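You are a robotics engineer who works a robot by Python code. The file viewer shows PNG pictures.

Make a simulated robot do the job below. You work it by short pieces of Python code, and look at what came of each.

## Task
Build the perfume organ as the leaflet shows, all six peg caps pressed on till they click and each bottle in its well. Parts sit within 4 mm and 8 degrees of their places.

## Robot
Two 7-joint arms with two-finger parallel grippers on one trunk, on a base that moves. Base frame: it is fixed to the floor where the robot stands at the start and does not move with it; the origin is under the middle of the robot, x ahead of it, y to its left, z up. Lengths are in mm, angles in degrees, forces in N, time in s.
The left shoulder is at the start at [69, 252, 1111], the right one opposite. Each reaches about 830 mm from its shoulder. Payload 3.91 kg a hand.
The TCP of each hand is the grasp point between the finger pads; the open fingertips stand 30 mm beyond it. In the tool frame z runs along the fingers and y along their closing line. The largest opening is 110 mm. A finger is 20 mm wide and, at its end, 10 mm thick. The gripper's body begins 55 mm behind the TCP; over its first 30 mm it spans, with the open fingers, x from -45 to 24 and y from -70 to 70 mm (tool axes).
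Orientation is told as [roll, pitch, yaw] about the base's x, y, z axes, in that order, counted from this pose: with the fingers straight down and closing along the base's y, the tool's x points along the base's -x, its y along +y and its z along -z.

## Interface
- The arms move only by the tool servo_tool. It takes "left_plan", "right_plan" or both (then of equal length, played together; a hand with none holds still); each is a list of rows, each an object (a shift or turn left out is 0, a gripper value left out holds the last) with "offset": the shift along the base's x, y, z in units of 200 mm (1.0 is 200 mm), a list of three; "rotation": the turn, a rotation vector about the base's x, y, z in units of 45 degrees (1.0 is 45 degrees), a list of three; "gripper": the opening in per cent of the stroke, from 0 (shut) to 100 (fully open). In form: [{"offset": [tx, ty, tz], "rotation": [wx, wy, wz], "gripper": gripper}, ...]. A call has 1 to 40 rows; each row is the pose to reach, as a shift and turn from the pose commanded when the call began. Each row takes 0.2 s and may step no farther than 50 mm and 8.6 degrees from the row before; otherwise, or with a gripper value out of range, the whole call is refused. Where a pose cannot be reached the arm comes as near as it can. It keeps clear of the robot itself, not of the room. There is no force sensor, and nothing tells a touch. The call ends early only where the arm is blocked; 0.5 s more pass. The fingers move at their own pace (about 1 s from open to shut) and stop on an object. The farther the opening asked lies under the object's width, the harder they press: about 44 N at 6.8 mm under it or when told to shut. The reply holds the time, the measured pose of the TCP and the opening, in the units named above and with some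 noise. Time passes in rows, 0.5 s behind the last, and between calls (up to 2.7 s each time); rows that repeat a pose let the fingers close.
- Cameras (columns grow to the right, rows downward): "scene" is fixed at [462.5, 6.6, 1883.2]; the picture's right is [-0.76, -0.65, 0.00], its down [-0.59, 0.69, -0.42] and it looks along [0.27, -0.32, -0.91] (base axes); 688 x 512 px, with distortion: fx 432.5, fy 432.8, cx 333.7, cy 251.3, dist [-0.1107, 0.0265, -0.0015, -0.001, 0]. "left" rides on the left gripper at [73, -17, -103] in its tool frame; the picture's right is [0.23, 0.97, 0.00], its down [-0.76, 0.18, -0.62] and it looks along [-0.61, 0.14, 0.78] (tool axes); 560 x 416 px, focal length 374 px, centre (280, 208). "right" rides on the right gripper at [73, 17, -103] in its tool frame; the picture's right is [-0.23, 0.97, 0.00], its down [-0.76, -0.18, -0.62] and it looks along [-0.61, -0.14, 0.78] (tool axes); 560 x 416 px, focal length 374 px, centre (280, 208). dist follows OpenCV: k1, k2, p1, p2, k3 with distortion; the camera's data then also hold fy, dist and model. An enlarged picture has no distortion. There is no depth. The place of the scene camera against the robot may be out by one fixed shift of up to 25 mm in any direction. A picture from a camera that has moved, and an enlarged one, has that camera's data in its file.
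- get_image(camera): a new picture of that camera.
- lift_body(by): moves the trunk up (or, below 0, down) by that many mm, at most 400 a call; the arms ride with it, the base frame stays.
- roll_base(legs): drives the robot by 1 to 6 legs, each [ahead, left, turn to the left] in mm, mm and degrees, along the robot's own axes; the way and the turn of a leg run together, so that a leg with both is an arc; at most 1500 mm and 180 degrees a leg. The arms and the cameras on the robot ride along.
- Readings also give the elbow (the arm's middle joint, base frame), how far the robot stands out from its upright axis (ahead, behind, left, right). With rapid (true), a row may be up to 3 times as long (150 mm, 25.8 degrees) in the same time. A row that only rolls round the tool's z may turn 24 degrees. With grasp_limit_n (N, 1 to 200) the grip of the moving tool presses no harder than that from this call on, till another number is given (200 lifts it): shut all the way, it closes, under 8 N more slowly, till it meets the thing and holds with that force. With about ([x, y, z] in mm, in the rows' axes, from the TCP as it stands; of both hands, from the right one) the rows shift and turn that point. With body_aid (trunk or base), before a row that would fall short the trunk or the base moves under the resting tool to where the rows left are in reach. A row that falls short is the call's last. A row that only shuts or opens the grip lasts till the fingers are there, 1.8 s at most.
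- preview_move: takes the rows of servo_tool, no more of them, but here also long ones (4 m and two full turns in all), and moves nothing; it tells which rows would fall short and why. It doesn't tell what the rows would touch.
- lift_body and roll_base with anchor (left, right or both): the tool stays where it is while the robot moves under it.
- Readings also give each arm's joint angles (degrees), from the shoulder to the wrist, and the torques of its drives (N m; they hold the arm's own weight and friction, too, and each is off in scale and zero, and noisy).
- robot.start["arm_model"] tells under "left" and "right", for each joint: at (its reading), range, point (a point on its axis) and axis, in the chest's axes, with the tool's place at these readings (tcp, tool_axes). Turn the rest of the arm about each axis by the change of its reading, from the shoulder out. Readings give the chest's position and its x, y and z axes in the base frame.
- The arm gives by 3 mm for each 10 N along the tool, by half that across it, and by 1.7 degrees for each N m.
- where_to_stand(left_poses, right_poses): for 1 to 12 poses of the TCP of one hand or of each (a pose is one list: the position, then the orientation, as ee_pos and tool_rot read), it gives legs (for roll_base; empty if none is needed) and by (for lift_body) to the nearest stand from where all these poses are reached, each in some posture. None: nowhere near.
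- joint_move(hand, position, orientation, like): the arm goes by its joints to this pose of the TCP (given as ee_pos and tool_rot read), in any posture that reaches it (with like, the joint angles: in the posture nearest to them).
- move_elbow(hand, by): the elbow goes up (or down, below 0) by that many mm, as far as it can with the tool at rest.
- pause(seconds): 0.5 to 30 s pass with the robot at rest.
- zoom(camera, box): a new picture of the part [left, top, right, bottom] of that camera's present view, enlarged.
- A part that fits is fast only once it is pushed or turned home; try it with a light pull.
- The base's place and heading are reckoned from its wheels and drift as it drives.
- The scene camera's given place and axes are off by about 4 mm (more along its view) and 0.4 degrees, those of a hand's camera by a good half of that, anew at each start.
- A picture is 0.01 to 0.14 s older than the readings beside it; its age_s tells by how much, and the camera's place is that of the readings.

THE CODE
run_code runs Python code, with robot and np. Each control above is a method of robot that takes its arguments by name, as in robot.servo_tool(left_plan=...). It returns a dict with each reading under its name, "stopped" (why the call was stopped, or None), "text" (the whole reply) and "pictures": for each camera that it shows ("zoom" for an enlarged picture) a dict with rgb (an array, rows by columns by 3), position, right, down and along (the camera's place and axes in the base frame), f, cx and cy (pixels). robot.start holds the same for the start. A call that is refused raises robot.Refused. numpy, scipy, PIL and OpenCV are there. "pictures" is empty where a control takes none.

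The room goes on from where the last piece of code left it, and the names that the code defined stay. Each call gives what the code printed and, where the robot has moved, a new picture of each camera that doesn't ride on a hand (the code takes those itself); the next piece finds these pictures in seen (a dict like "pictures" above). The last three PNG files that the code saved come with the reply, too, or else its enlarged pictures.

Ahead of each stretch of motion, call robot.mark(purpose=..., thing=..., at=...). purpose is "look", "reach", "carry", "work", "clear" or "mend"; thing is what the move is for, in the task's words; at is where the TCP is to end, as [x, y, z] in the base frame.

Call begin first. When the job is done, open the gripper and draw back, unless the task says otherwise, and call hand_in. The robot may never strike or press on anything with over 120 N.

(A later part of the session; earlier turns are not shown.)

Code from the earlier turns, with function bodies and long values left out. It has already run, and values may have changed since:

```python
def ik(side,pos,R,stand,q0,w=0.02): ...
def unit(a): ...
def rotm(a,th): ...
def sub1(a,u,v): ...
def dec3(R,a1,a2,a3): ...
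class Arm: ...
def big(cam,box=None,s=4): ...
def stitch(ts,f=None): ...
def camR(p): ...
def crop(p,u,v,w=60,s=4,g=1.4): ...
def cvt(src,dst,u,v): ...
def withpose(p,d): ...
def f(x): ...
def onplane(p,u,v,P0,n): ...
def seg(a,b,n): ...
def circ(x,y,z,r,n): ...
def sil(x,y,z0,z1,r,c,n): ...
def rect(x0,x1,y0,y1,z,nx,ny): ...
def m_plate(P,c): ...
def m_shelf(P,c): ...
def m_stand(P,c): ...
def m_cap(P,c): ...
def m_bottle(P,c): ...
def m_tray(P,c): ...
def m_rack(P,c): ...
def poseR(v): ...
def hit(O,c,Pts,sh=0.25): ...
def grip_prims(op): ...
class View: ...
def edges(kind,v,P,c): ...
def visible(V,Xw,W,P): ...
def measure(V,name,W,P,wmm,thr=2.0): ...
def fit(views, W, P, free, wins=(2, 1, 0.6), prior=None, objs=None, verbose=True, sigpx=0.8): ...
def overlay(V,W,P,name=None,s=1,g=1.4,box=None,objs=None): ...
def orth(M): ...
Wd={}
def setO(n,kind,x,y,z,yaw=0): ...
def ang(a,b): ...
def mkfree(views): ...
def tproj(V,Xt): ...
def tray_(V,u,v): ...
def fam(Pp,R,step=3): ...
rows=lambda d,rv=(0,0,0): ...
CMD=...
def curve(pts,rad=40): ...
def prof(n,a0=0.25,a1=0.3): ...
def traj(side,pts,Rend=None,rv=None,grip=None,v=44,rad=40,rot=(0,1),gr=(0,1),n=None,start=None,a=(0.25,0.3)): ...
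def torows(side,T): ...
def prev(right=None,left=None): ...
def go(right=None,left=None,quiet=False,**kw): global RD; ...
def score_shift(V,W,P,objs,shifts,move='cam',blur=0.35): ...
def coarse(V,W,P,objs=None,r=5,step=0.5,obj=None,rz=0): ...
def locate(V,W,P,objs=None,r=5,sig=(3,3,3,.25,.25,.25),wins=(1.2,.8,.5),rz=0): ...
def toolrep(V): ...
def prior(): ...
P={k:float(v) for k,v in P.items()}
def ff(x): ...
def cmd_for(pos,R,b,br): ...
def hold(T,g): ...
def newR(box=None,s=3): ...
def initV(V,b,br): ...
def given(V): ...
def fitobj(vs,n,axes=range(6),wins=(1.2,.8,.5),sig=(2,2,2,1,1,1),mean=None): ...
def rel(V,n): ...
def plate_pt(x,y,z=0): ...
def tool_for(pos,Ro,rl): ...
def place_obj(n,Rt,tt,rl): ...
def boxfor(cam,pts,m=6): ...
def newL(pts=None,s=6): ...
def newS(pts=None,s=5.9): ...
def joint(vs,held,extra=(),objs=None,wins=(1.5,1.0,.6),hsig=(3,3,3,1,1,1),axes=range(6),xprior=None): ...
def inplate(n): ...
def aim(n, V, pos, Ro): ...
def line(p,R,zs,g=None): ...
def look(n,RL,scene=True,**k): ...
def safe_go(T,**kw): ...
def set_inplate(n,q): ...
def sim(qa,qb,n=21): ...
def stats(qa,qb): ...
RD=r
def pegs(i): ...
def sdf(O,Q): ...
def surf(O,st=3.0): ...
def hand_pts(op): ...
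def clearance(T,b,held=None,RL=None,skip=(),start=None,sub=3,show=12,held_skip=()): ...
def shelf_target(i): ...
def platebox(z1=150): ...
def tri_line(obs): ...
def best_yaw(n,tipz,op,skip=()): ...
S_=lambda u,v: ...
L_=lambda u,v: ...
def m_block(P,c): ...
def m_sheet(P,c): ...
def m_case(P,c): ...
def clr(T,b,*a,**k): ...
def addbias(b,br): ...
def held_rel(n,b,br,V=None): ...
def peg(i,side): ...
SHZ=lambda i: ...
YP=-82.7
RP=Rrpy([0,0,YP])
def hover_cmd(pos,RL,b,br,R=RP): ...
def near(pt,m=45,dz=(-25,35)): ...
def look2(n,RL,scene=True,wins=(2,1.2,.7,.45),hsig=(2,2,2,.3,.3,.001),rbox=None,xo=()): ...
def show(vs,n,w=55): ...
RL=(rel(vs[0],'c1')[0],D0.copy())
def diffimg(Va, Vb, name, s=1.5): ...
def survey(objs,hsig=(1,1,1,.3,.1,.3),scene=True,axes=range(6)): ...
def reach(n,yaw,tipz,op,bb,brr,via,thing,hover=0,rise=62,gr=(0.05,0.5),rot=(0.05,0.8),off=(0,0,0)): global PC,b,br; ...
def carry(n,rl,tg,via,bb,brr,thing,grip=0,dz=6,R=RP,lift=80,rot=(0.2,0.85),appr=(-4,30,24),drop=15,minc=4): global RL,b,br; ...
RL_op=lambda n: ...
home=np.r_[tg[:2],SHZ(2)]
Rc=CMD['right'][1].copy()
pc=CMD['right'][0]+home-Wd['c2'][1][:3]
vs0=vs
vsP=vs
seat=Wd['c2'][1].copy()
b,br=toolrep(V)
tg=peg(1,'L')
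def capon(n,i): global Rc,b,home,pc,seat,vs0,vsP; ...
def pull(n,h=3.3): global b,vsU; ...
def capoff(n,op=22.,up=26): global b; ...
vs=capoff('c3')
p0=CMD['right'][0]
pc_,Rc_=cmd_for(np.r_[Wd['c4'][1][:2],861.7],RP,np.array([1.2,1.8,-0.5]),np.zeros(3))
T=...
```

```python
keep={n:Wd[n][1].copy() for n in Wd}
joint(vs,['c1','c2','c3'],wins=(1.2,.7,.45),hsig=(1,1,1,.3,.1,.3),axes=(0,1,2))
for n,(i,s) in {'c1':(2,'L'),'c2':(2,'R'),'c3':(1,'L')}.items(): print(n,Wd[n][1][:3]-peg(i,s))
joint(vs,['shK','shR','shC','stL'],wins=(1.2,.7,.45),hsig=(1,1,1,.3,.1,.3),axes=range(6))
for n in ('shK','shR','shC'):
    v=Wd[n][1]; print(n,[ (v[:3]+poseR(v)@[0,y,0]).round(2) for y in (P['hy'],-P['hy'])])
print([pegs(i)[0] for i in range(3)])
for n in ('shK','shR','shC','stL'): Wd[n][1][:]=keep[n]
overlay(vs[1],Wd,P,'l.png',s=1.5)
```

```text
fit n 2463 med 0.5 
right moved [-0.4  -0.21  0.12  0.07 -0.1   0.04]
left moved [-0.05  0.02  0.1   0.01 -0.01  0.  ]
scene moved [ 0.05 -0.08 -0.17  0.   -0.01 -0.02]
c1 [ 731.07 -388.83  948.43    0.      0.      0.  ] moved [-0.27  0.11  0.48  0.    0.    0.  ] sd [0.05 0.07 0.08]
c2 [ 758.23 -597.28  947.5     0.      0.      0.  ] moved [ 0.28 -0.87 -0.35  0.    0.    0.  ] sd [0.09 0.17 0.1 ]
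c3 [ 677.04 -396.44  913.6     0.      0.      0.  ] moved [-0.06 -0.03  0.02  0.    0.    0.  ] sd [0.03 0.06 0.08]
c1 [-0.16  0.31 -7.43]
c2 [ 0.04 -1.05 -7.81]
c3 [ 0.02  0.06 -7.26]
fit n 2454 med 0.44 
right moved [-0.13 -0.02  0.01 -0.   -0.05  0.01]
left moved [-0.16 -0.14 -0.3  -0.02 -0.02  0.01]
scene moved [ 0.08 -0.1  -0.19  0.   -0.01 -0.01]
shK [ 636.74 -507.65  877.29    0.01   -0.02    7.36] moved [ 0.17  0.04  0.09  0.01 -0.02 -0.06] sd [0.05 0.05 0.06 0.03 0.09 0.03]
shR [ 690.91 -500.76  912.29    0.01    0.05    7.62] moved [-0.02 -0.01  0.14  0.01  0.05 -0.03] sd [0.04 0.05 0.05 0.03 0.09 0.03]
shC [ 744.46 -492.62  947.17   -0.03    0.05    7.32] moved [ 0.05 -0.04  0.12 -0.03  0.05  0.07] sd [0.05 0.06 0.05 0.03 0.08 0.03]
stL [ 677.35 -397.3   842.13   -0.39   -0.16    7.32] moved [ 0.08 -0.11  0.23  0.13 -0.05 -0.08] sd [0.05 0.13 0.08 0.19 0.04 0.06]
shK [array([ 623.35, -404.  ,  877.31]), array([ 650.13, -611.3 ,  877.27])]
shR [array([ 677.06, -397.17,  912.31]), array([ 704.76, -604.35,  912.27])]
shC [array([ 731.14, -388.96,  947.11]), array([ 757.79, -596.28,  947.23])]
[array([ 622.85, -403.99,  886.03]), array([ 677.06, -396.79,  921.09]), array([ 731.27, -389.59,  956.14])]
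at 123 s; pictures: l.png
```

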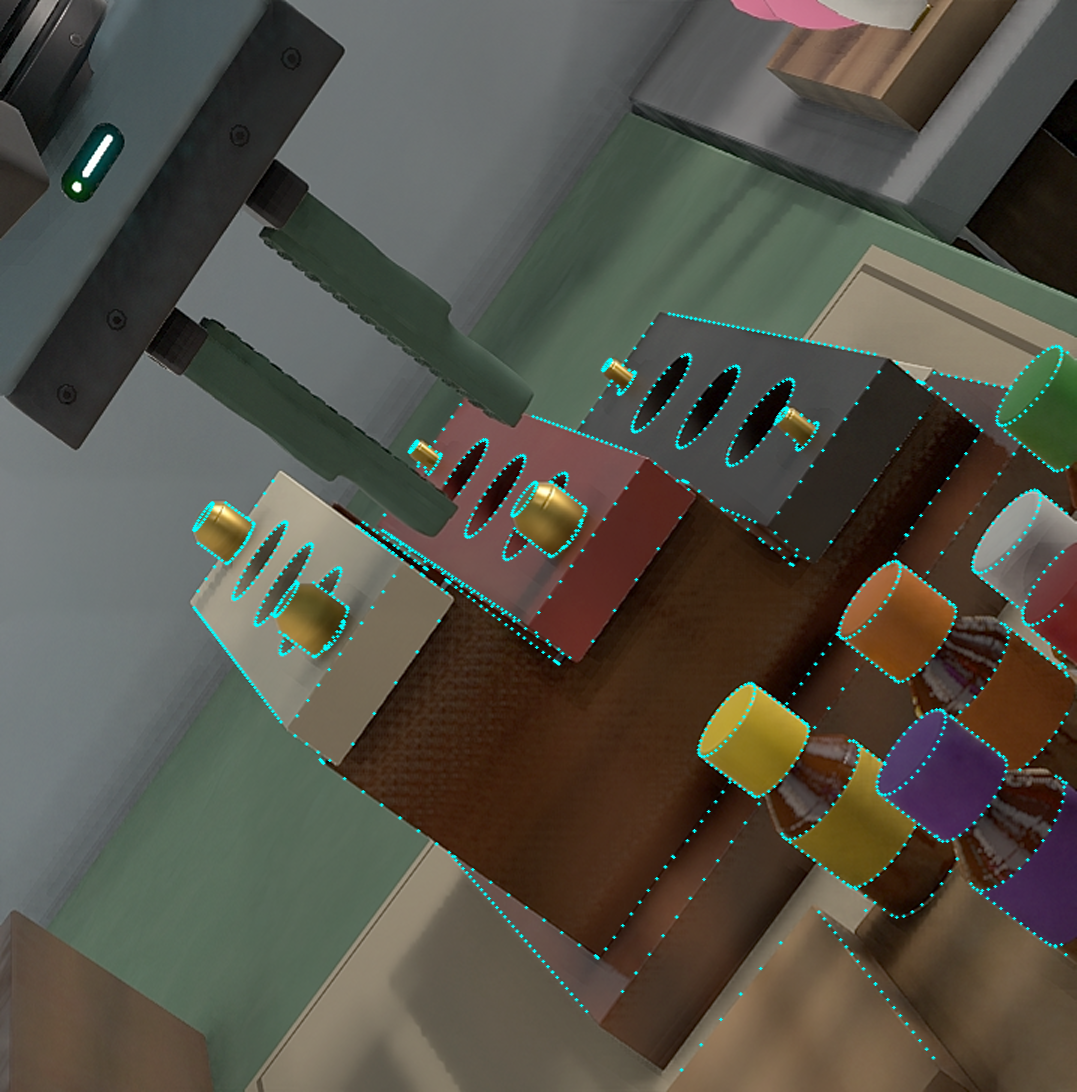

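```python
Wd['c2'][1][:3]=keep['c2'][:3]
p0=CMD['right'][0]
V,rl=reach('c4',YP,831.9,30,[1.0,1.8,-0.7],[0.1,0,0],[p0+[-6,25,30],[740,-150,1000]],'peg cap',rise=85,gr=(0.15,0.5))
```

```text
clearance {'hand-tray': (3.5, 18.0), 'hand-c4': (7.7, 17.0), 'hand-shC': (8.8, 0.3), 'hand-stL': (13.8, 0.3), 'hand-c3': (17.1, 0.3)}
preview 18 rows: every row is in reach
t 127.3 stopped None cmd [799.23  96.53 862.6 ] yaw -82.70 err [1.07 0.57 0.  ] [-0.11  0.07  0.1 ] open 29.6 q [119.4, -11.2, -104.4, 47.2, -79.8, 79.8, -39.9] tq [19.77, 1.0, 4.92, -1.06, -0.12, -0.09, 0.03] chest [273.5, 14.4, 1118.2]
given-cmd [-0.32 -0.68 -0.6 ] [-0.05  0.1   0.14]
fit n 90 med 0.46 {'0:tray': 30, '0:c4': 60}
coarse (array([-1.59, -0.75,  0.41]), 9.06, 3.42) d [-1.64 -0.94 -0.24 -0.01 -0.06  0.01] sd [0.24 0.23 0.22 0.09 0.08 0.04]
tool in map [798.72  97.36 861.67] [  0.06  -0.02 -82.69] bias [-0.51  0.83 -0.93] [ 0.09 -0.06  0.01]
rel [ 0.78  1.58 33.07]
at 127 s; pictures: scene, r.png
```

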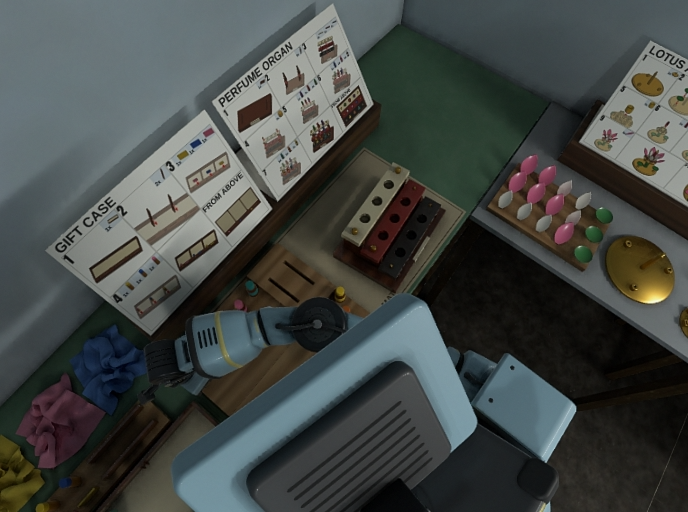

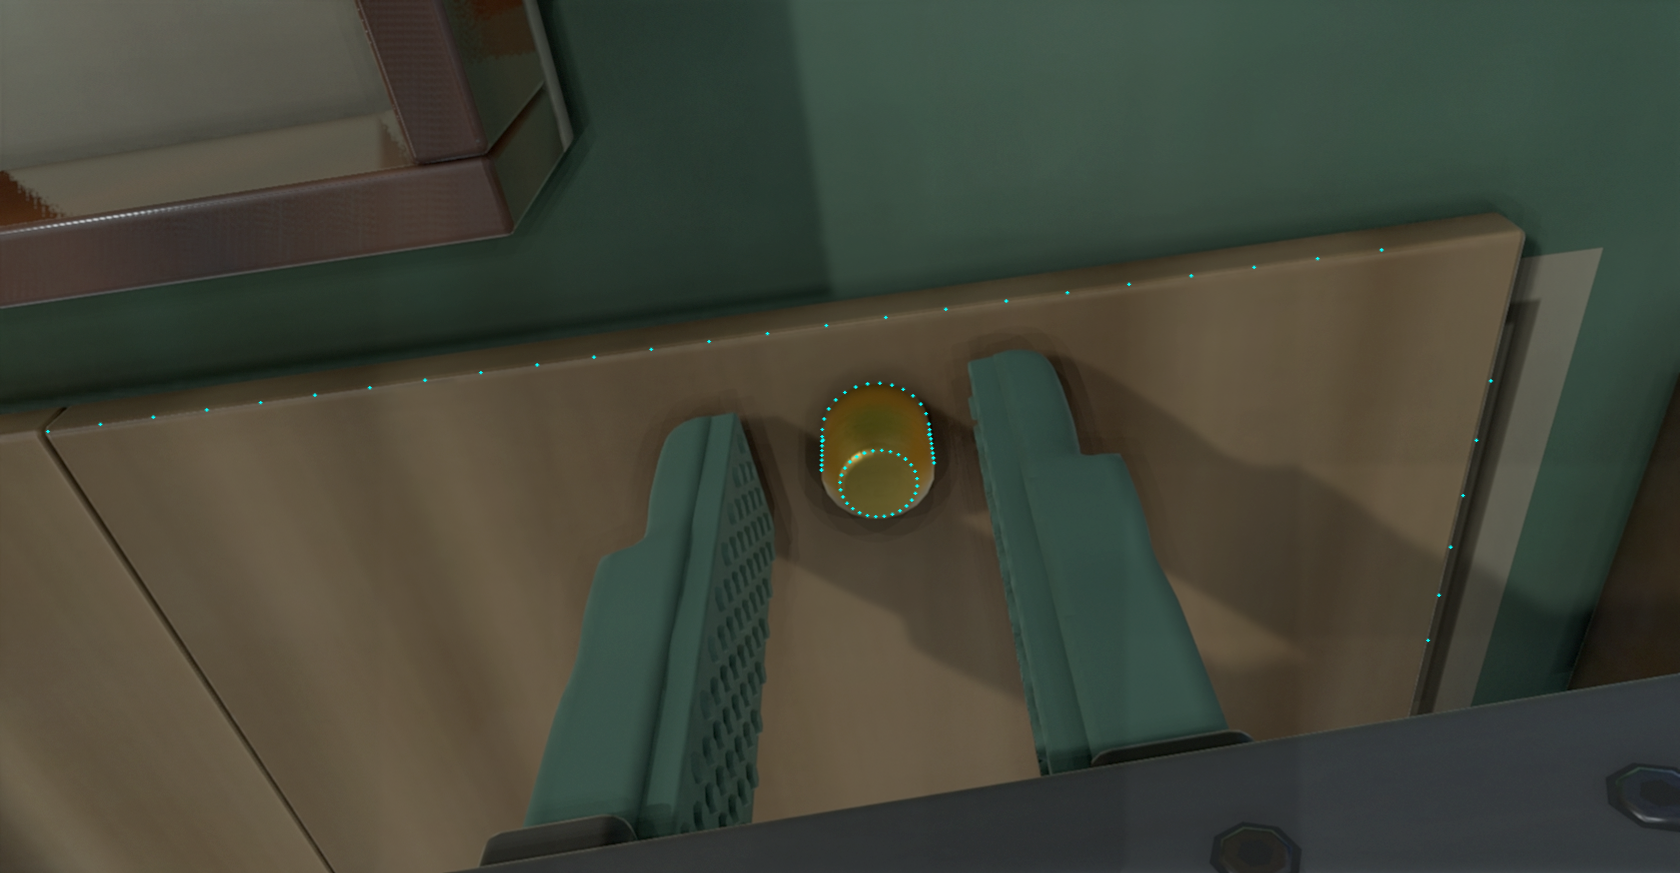

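```python
tg=peg(1,'R')
vs=carry('c4',rl,tg,[[675,-350,1010]],[1.2,4.0,-1.1],[0.0,0,-0.1],'peg cap',lift=100,appr=(-9,38,30))
show(vs,'c4')
```

```text
clearance {'held-tray': (3.0, 0.3), 'hand-tray': (5.8, 0.3), 'held-stR': (7.5, 24.0), 'hand-stR': (9.5, 24.0), 'hand-shC': (11.5, 24.0), 'held-shR': (14.3, 24.0), 'hand-shR': (17.1, 24.0)}
preview 24 rows: every row is in reach
t 127.8 stopped None cmd [799.23  96.53 862.6 ] yaw -82.70 err [ 1.17  0.37 -0.1 ] [-0.11  0.07  0.1 ] open 13.6 q [119.4, -11.2, -104.4, 47.1, -79.8, 79.8, -39.9] tq [19.43, 0.07, 5.12, -1.28, -0.03, -0.03, -0.03] chest [273.4, 14.4, 1118.2]
t 133.0 stopped None cmd [ 702.59 -608.3   960.35] yaw -82.60 err [ 0.41 -0.2  -0.65] [-0.03  0.2  -0.1 ] open 13.6 q [134.2, 75.6, -103.8, 70.9, -86.9, 92.5, -102.4] tq [11.66, -4.36, 6.87, 0.22, -0.1, -0.07, 0.01] chest [272.9, 15.0, 1122.3]
given-cmd [-0.55 -0.8  -1.22] [-0.02  0.12 -0.08]
(array([ 0.01,  0.04, -1.12]), 8.62, 4.13)
fit n 3179 med 0.5 
right moved [-0.26  0.56 -0.63 -0.33 -0.02  0.14]
left moved [ 0.06 -0.05  0.61  0.04 -0.03 -0.03]
scene moved [-0.13  0.15 -0.34 -0.01  0.01  0.01]
c4 [ 703.8  -604.    924.5     0.25   -0.06    0.  ] moved [-0.05 -0.53 -0.86  0.25 -0.06  0.  ] sd [0.07 0.09 0.1  0.25 0.26]
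tool in map [ 703.76 -604.32  957.95] [ -0.02  -0.33 -82.56] bias [ 1.17  3.98 -2.4 ] [-0.33 -0.02  0.04]
rel [ 0.5   0.09 33.44] obj-target [-0.04 -0.5   4.02]
at 133 s; pictures: scene, m.png
```

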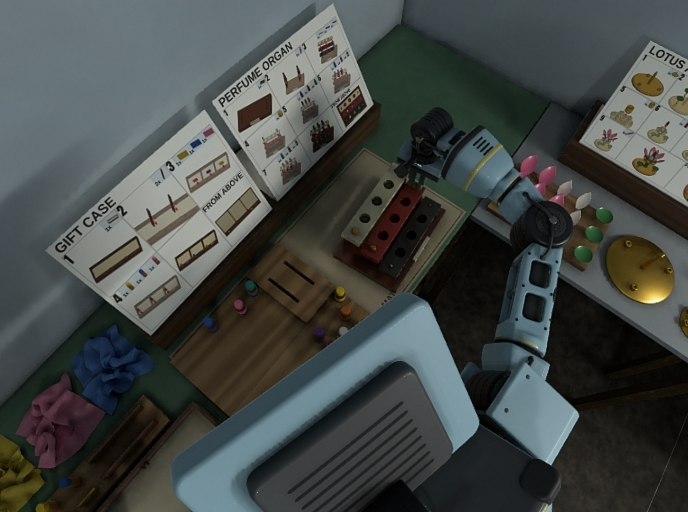

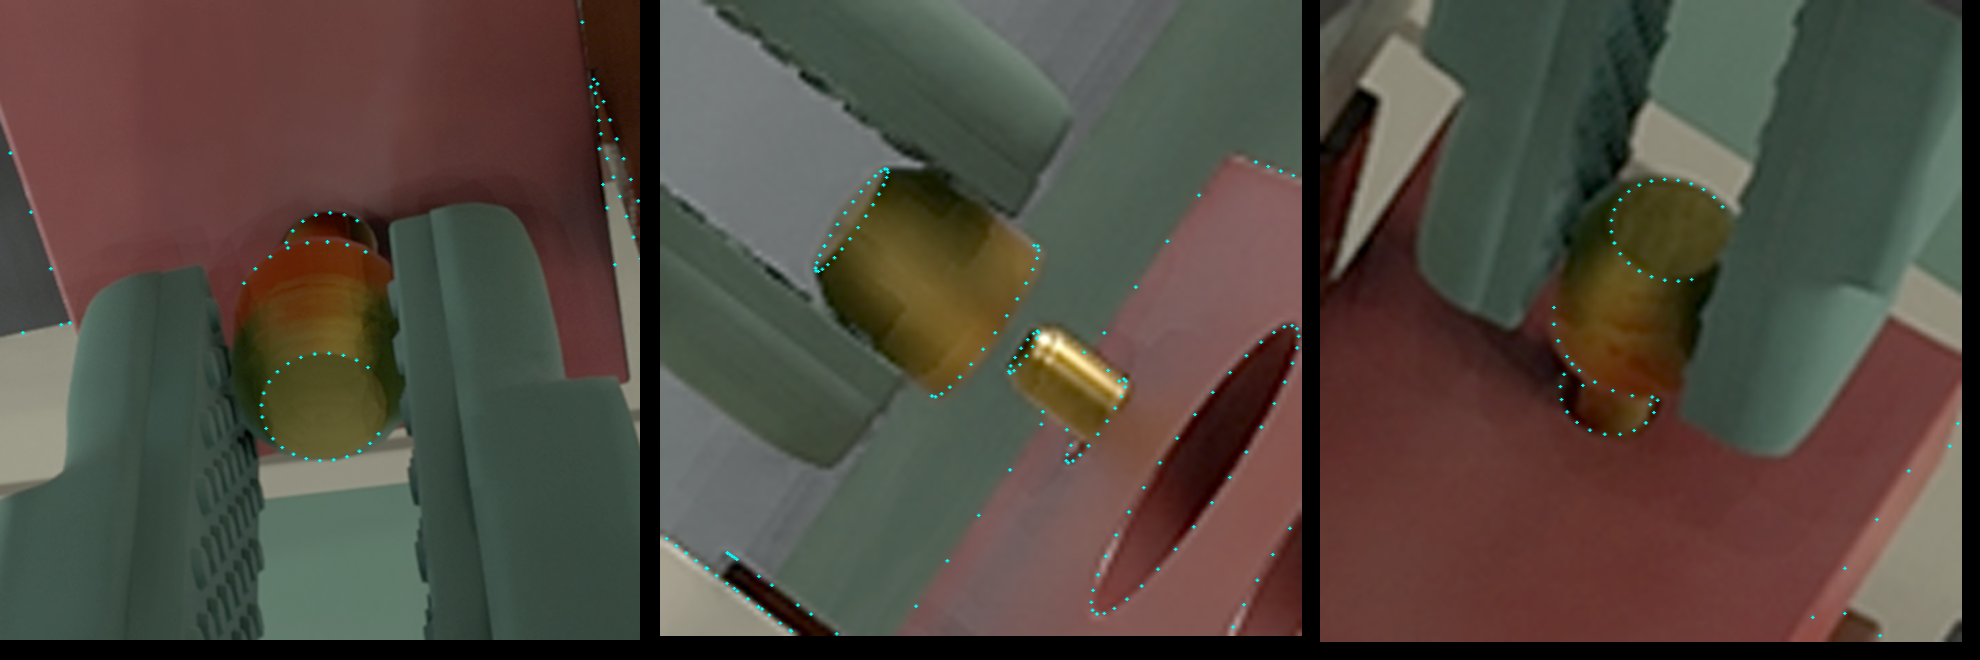

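```python
ok=capon('c4',1)
```

```text
t 134.3 stopped None cmd [ 702.63 -607.81  949.5 ] yaw -82.60 err [ 0.47 -0.09  0.5 ] [-0.11  0.09 -0.  ] open 13.6 q [133.0, 75.8, -104.0, 71.4, -86.9, 91.1, -102.1] tq [11.16, -3.62, 7.06, -0.07, 0.15, -0.18, -0.05] chest [272.9, 14.9, 1122.3]
given-cmd [ 0.17 -0.65 -0.2 ] [-0.21  0.17 -0.03]
(array([0.04, 0.42, 0.91]), 9.05, 3.92)
fit n 3124 med 0.48 
right moved [-0.18 -0.3   0.    0.08 -0.11 -0.08]
left moved [ 0.01 -0.01  0.62  0.04 -0.03 -0.04]
scene moved [-0.14 -0.12 -0.3   0.   -0.01 -0.03]
c4 [ 703.82 -603.35  914.82    0.05   -0.13   -0.  ] moved [-0.05 -0.26 -0.24  0.38 -0.11  0.  ] sd [0.07 0.1  0.11 0.26 0.27]
ENGAGED cap-home [-0.01  0.16  2.67] rel [ 0.35  0.05 33.57]
t 135.3 stopped None cmd [ 702.63 -607.81  939.5 ] yaw -82.60 err [-0.23  1.61  9.1 ] [-0.4  -0.05  0.  ] open 13.6 q [132.4, 75.8, -103.8, 71.2, -86.9, 90.5, -102.2] tq [5.47, -3.58, 2.87, 0.86, 0.41, -0.51, 0.03] chest [272.1, 16.6, 1122.5]
given-cmd [-1.68 -0.47  7.96] [-0.27 -0.01 -0.01]
(array([ 0.45, -0.5 ,  0.21]), 8.45, 3.87)
fit n 3089 med 0.54 
right moved [-1.05 -0.09  0.3   0.18 -0.39 -0.2 ]
left moved [-1.3   1.23  0.2  -0.04 -0.12 -0.04]
scene moved [-0.24 -0.42 -0.02  0.01 -0.03 -0.06]
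c4 [ 703.58 -603.46  913.07   -0.12   -0.14   -0.  ] moved [-0.41  0.25  0.01  0.21 -0.12  0.  ] sd [0.08 0.1  0.1  0.26 0.27]
PRESSED cap-home [-0.26  0.05  0.92] rel [ 0.4   0.05 33.47]
at 135 s; pictures: scene, m.png
```

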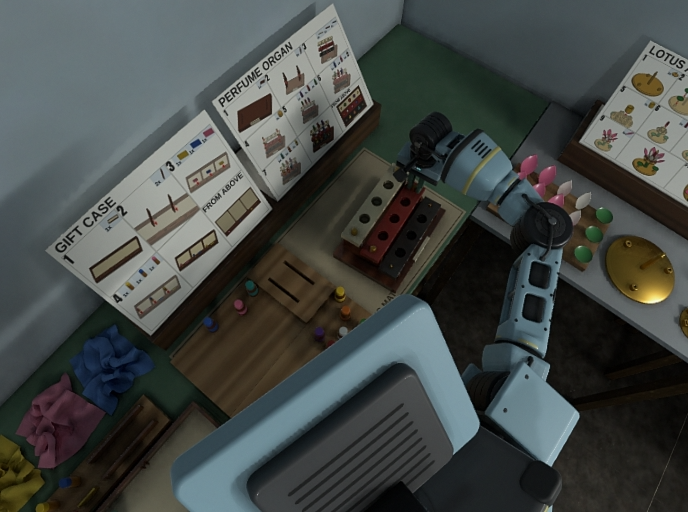

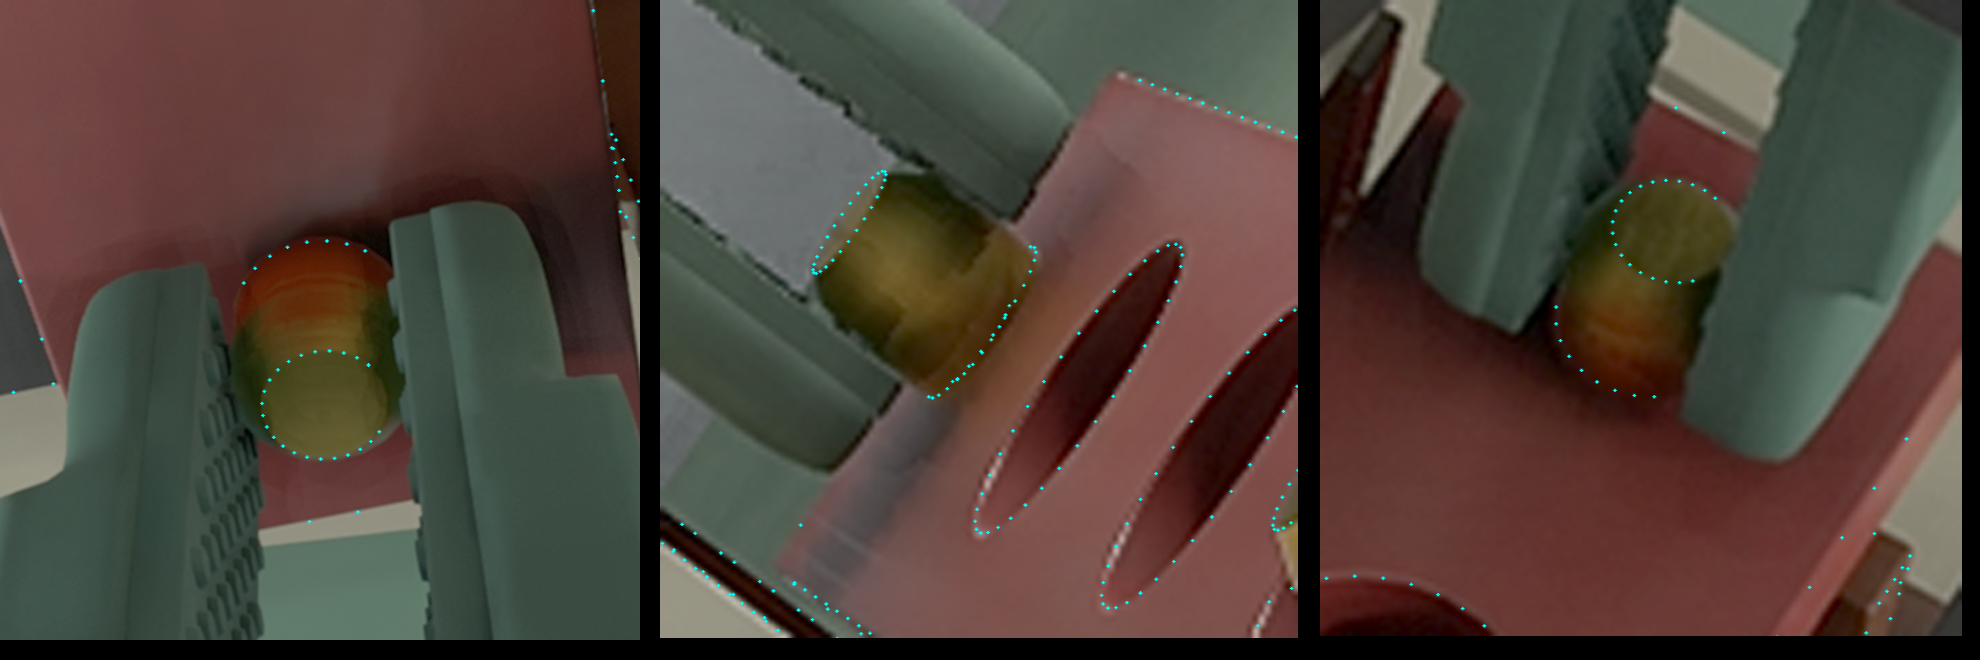

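```python
pull('c4',3.0)
```

```text
t 136.4 stopped None cmd [ 702.63 -607.81  951.  ] yaw -82.60 err [-0.23  0.71 -2.1 ] [-0.13  0.19  0.1 ] open 13.6 q [132.7, 75.8, -103.5, 71.4, -87.0, 91.3, -102.0] tq [13.35, -4.38, 8.3, -0.4, 0.04, -0.05, -0.06] chest [271.8, 14.9, 1122.3]
given-cmd [-0.3   0.45 -0.31] [-0.04  0.25  0.03]
(array([-0.04, -0.42, -0.91]), 8.79, 3.94)
fit n 3064 med 0.72 
right moved [-0.15 -0.61  0.23  0.32 -0.13 -0.16]
left moved [ 0.29 -1.22  4.92  0.37 -0.07 -0.06]
scene moved [ 0.05 -0.75 -0.73  0.04 -0.03 -0.1 ]
c4 [ 703.79 -603.51  913.5    -0.12   -0.08   -0.  ] moved [-0.01  0.42  0.46  0.21 -0.06  0.  ] sd [0.07 0.1  0.11 0.26 0.27]
PULLED cap-home [-0.05 -0.    1.35] rel [ 0.72  0.17 32.77]
at 137 s; pictures: scene, m.png, d.png
```

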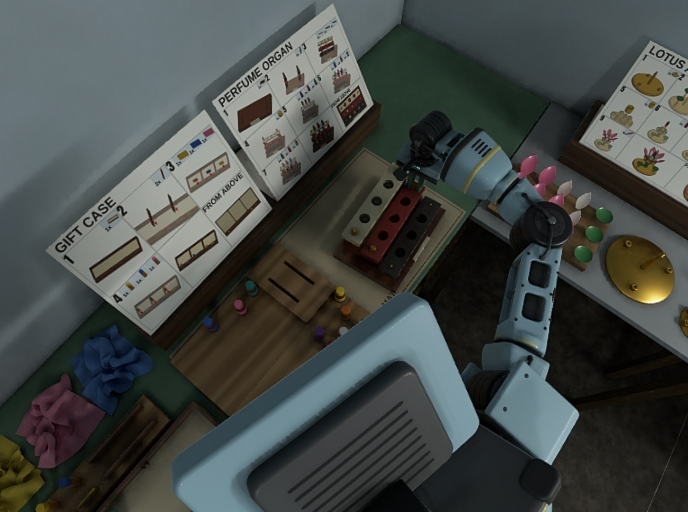

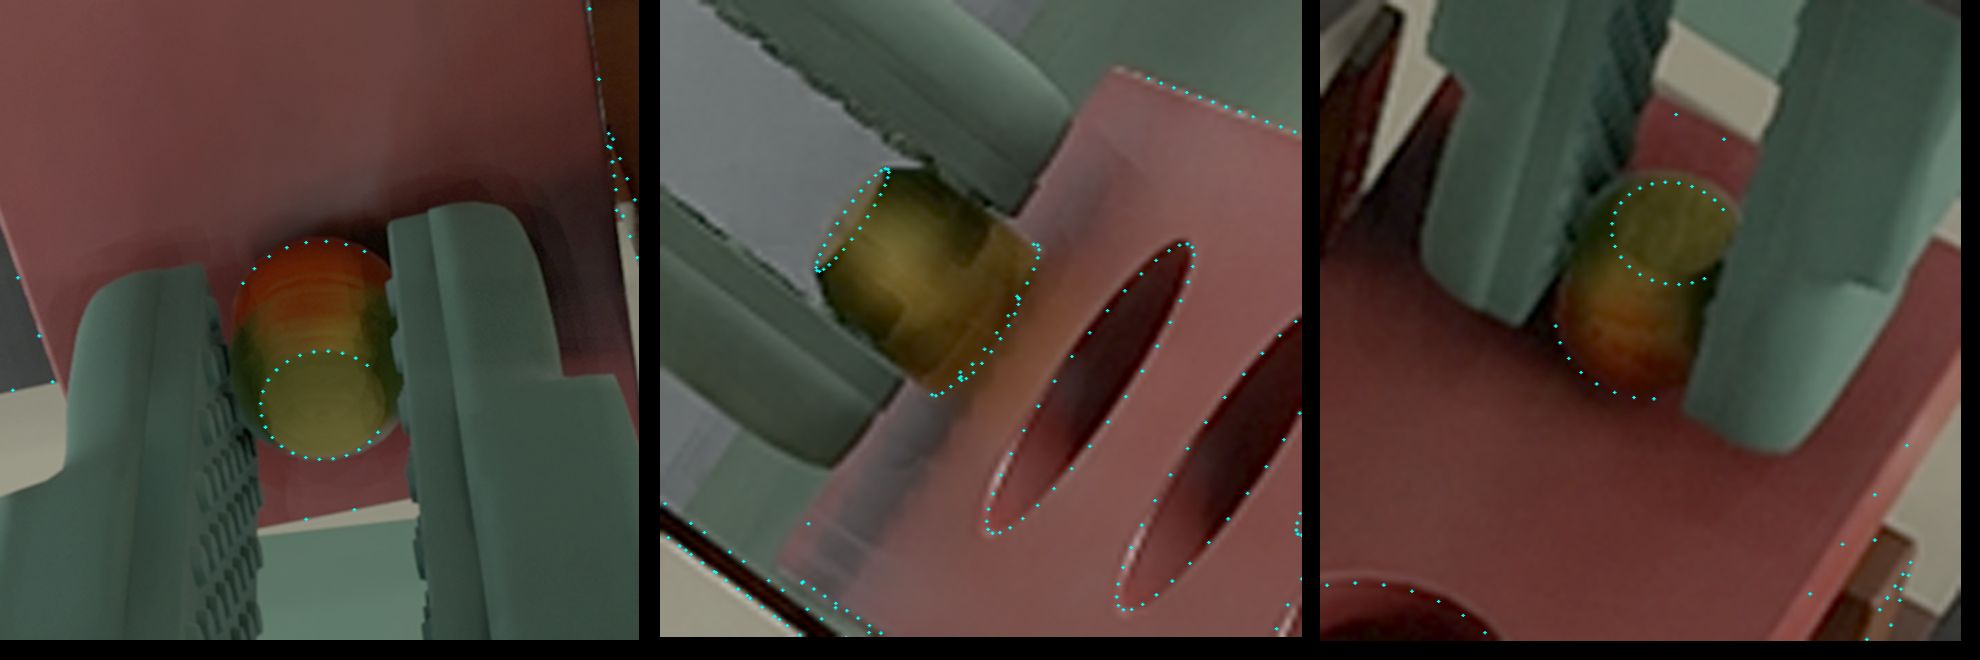

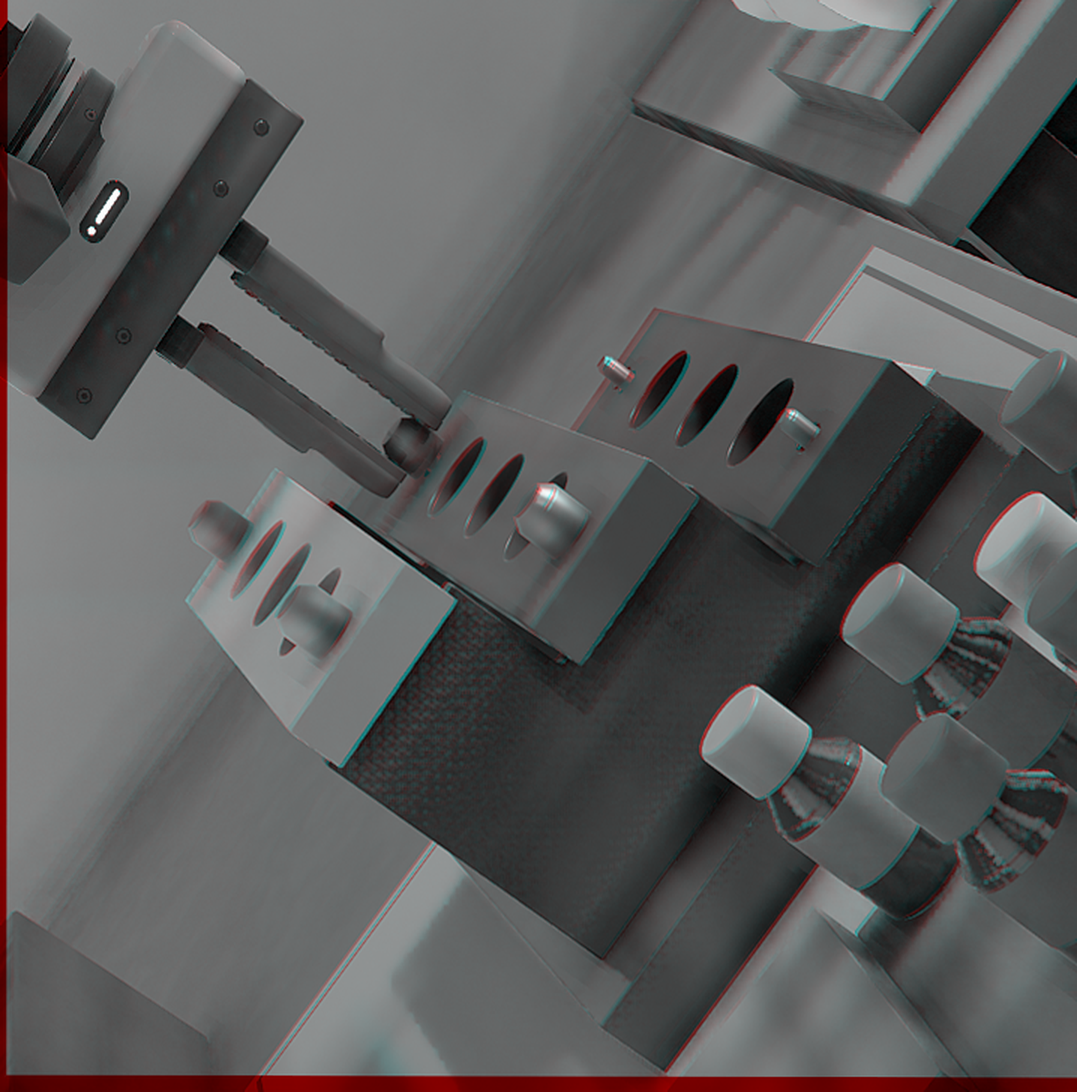

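```python
vs=capoff('c4'); show(vs,'c4',w=90)
p0=CMD['right'][0]
for n in ('c5','c6'):
    pc_,Rc_=cmd_for(np.r_[Wd[n][1][:2],861.7],RP,np.array([0,1.2,-0.8]),np.zeros(3))
    T=traj('right',[p0+[-10,25,32],[650,-200,1000],pc_+[0,0,85],pc_],Rend=Rc_,grip=30,gr=(0.15,.5),rad=[20,60,45],a=(0.2,0.3))
    res=clr(T,np.array([1.,2.5,-0.8]),show=30); prev(T)
```

```text
t 137.0 stopped None cmd [ 702.63 -607.81  948.4 ] yaw -82.60 err [-1.13 -0.99 -0.8 ] [-0.12  0.19 -0.2 ] open 13.6 q [132.4, 75.9, -103.4, 71.4, -86.9, 91.0, -102.1] tq [12.43, -3.57, 7.94, 0.02, 0.07, -0.22, -0.03] chest [271.7, 14.9, 1122.4]
t 138.3 stopped None cmd [ 702.63 -607.81  974.  ] yaw -82.60 err [ 0.27 -0.39 -0.5 ] [-0.12  0.19 -0.2 ] open 21.7 q [139.8, 75.2, -107.9, 70.7, -85.9, 93.9, -102.4] tq [11.4, -6.11, 7.24, -0.59, -0.03, 0.02, -0.02] chest [273.7, 16.2, 1120.3]
fit n 3230 med 0.56 
right moved [-0.38  0.2  -0.08 -0.13 -0.1   0.01]
left moved [ 0.13 -0.22  0.57  0.02 -0.02 -0.04]
scene moved [-0.08  0.19 -0.36 -0.01  0.02  0.01]
c4 [ 703.71 -603.52  912.94    0.      0.      0.  ] moved [ 0.13 -0.06 -0.13  0.    0.    0.  ] sd [0.03 0.07 0.1 ]
LEFT cap-home [-0.13 -0.01  0.79]
clearance {'hand-tray': (3.4, 23.0), 'hand-c5': (6.5, 23.0), 'hand-shC': (8.5, 0.3), 'hand-stR': (15.9, 0.3), 'hand-c4': (19.5, 0.3), 'hand-giftcase': (19.5, 21.0), 'hand-c2': (26.3, 0.3), 'hand-c6': (29.1, 22.0)}
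preview 23 rows: every row is in reach
clearance {'hand-tray': (3.4, 23.0), 'hand-c6': (6.5, 23.0), 'hand-shC': (8.5, 0.3), 'hand-stR': (15.9, 0.3), 'hand-c4': (19.5, 0.3), 'hand-c2': (26.3, 0.3), 'hand-c5': (26.5, 23.0)}
preview 23 rows: every row is in reach
at 138 s; pictures: scene, m.png
```

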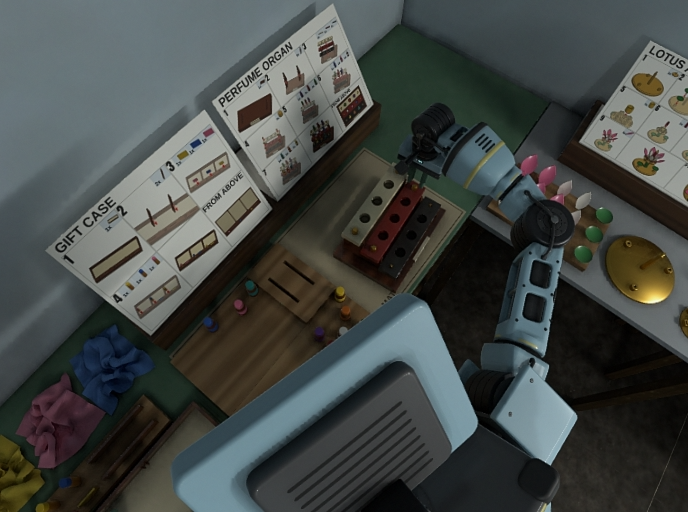

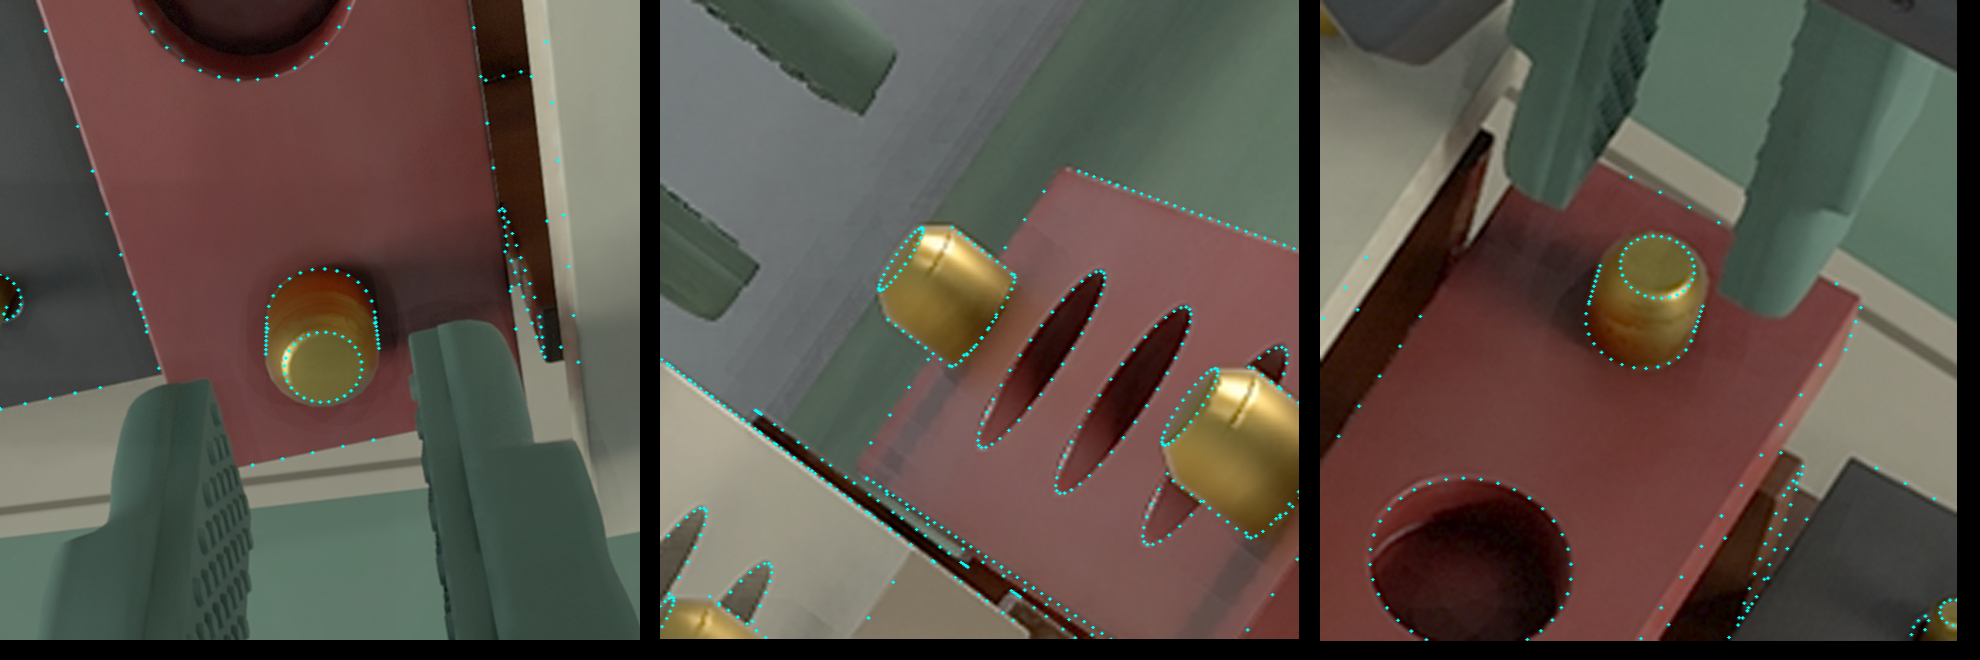

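```python
p0=CMD['right'][0]
V,rl=reach('c5',YP,832.0,30,[0.2,1.3,-0.9],[0.1,0,0],[p0+[-10,25,32],[660,-200,1000]],'peg cap',rise=85,gr=(0.15,0.5))
print([ (k,v) for k,v in RD.items() if 'elbow' in k])
```

```text
clearance {'hand-tray': (3.6, 23.0), 'hand-c5': (7.7, 22.0), 'hand-shC': (9.4, 0.3), 'hand-stR': (16.2, 0.3), 'hand-c4': (19.1, 0.3), 'hand-giftcase': (20.8, 23.0)}
preview 23 rows: every row is in reach
t 143.2 stopped None cmd [621.26  93.8  862.9 ] yaw -82.70 err [0.84 1.5  0.3 ] [-0.18 -0.14  0.  ] open 29.8 q [126.5, -1.4, -107.4, 96.4, -84.2, 72.1, -1.4] tq [15.8, 1.75, 7.34, -0.42, -0.11, -0.09, 0.01] chest [272.6, 14.9, 1121.5]
given-cmd [-0.24  1.33 -0.95] [-0.18 -0.15 -0.12]
fit n 121 med 0.64 {'0:tray': 25, '0:c5': 60, '0:c6': 36}
coarse (array([-0.05, -0.45,  0.21]), 8.26, 3.7) d [ 0.49 -0.03  0.09 -0.07  0.06 -0.13] sd [0.23 0.22 0.21 0.09 0.08 0.04]
tool in map [621.65  94.97 862.18] [ -0.07  -0.06 -82.83] bias [ 0.39  1.16 -0.72] [ 0.03  0.06 -0.13]
rel [ 0.19 -0.13 33.57]
[('left_elbow', [374.8, 587.9, 1066.9]), ('right_elbow', [619.8, -198.6, 1145.7])]
at 143 s; pictures: scene, r.png
```

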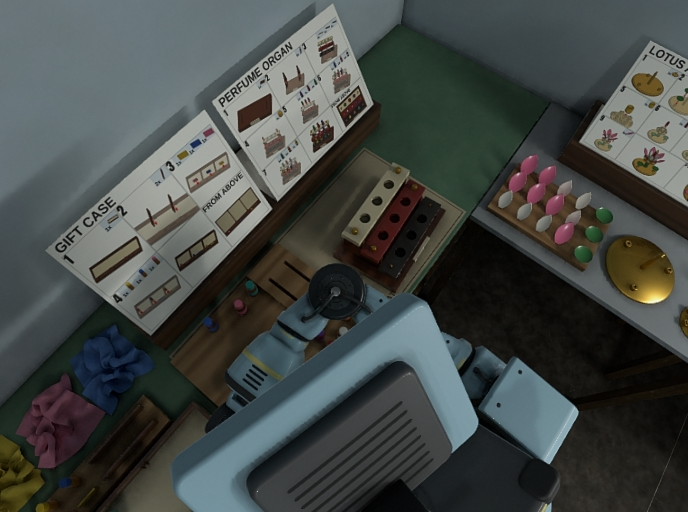

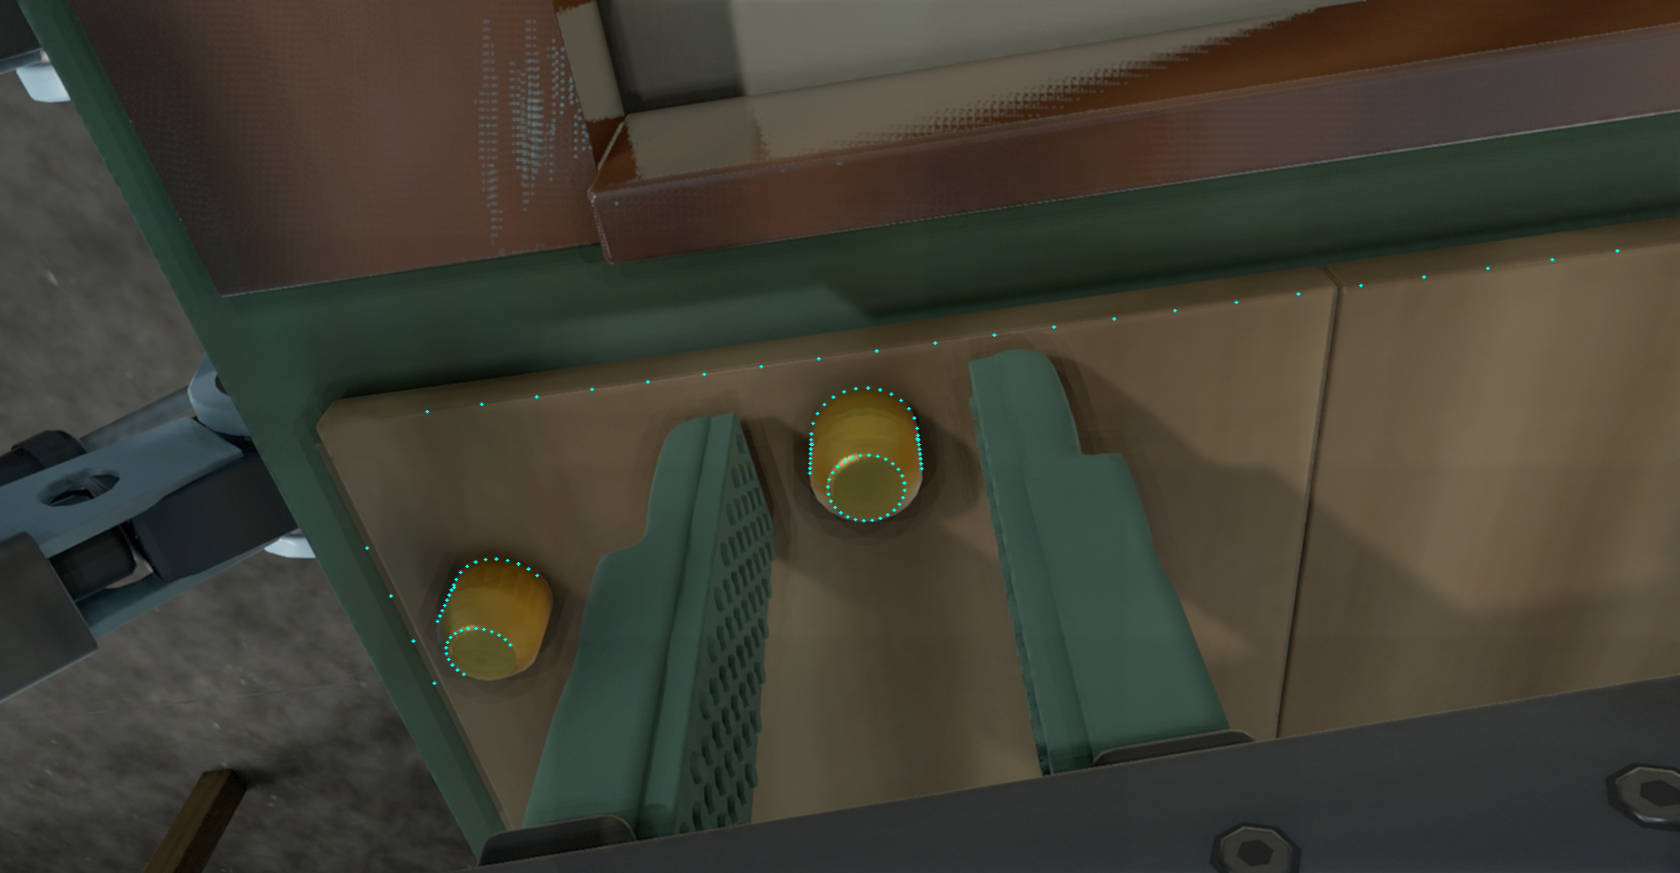

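```python
tg=peg(0,'R')
vs=carry('c5',rl,tg,[[630,-300,985]],[1.2,4.0,-1.8],[-0.1,0,0],'peg cap',lift=100,appr=(-9,38,30))
show(vs,'c5')
```

```text
clearance {'held-tray': (2.1, 0.3), 'hand-tray': (5.4, 0.3), 'held-stR': (7.5, 24.0), 'hand-stR': (9.5, 24.0), 'hand-shR': (12.9, 24.0), 'held-shK': (14.4, 24.0), 'hand-shK': (17.7, 24.0), 'hand-giftcase': (18.8, 1.3)}
preview 24 rows: every row is in reach
t 143.8 stopped None cmd [621.26  93.8  862.9 ] yaw -82.70 err [0.84 1.4  0.2 ] [-0.18 -0.14  0.  ] open 13.4 q [126.5, -1.4, -107.4, 96.4, -84.2, 72.1, -1.3] tq [15.82, 1.04, 7.5, -0.81, -0.03, 0.04, -0.03] chest [272.6, 14.9, 1121.5]
t 148.9 stopped None cmd [ 648.16 -615.    926.73] yaw -82.70 err [-0.06  0.    1.67] [-0.    0.01  0.  ] open 13.4 q [131.9, 86.2, -103.0, 82.8, -89.1, 89.9, -100.7] tq [8.81, -3.48, 7.61, 0.25, -0.11, -0.08, 0.04] chest [272.7, 14.9, 1121.6]
given-cmd [ 1.28 -0.77  0.32] [-0.   -0.1  -0.11]
(array([1.08, 0.77, 0.7 ]), 8.63, 3.86)
fit n 3175 med 0.56 
right moved [-0.5   0.66 -0.37 -0.3  -0.23 -0.12]
left moved [ 0.34 -0.26  0.47  0.04  0.01 -0.04]
scene moved [-0.01  0.02 -0.57  0.01  0.01 -0.  ]
c5 [ 650.45 -610.72  891.48    0.09   -0.06    0.  ] moved [-0.12 -0.69 -0.88  0.09 -0.06  0.  ] sd [0.08 0.09 0.1  0.25 0.26]
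tool in map [ 650.21 -610.12  925.66] [  0.19  -0.33 -82.82] bias [ 2.04  4.88 -1.07] [-0.4  -0.23 -0.12]
rel [-0.42  0.05 34.19] obj-target [0.96 0.07 5.82]
at 149 s; pictures: scene, m.png
```

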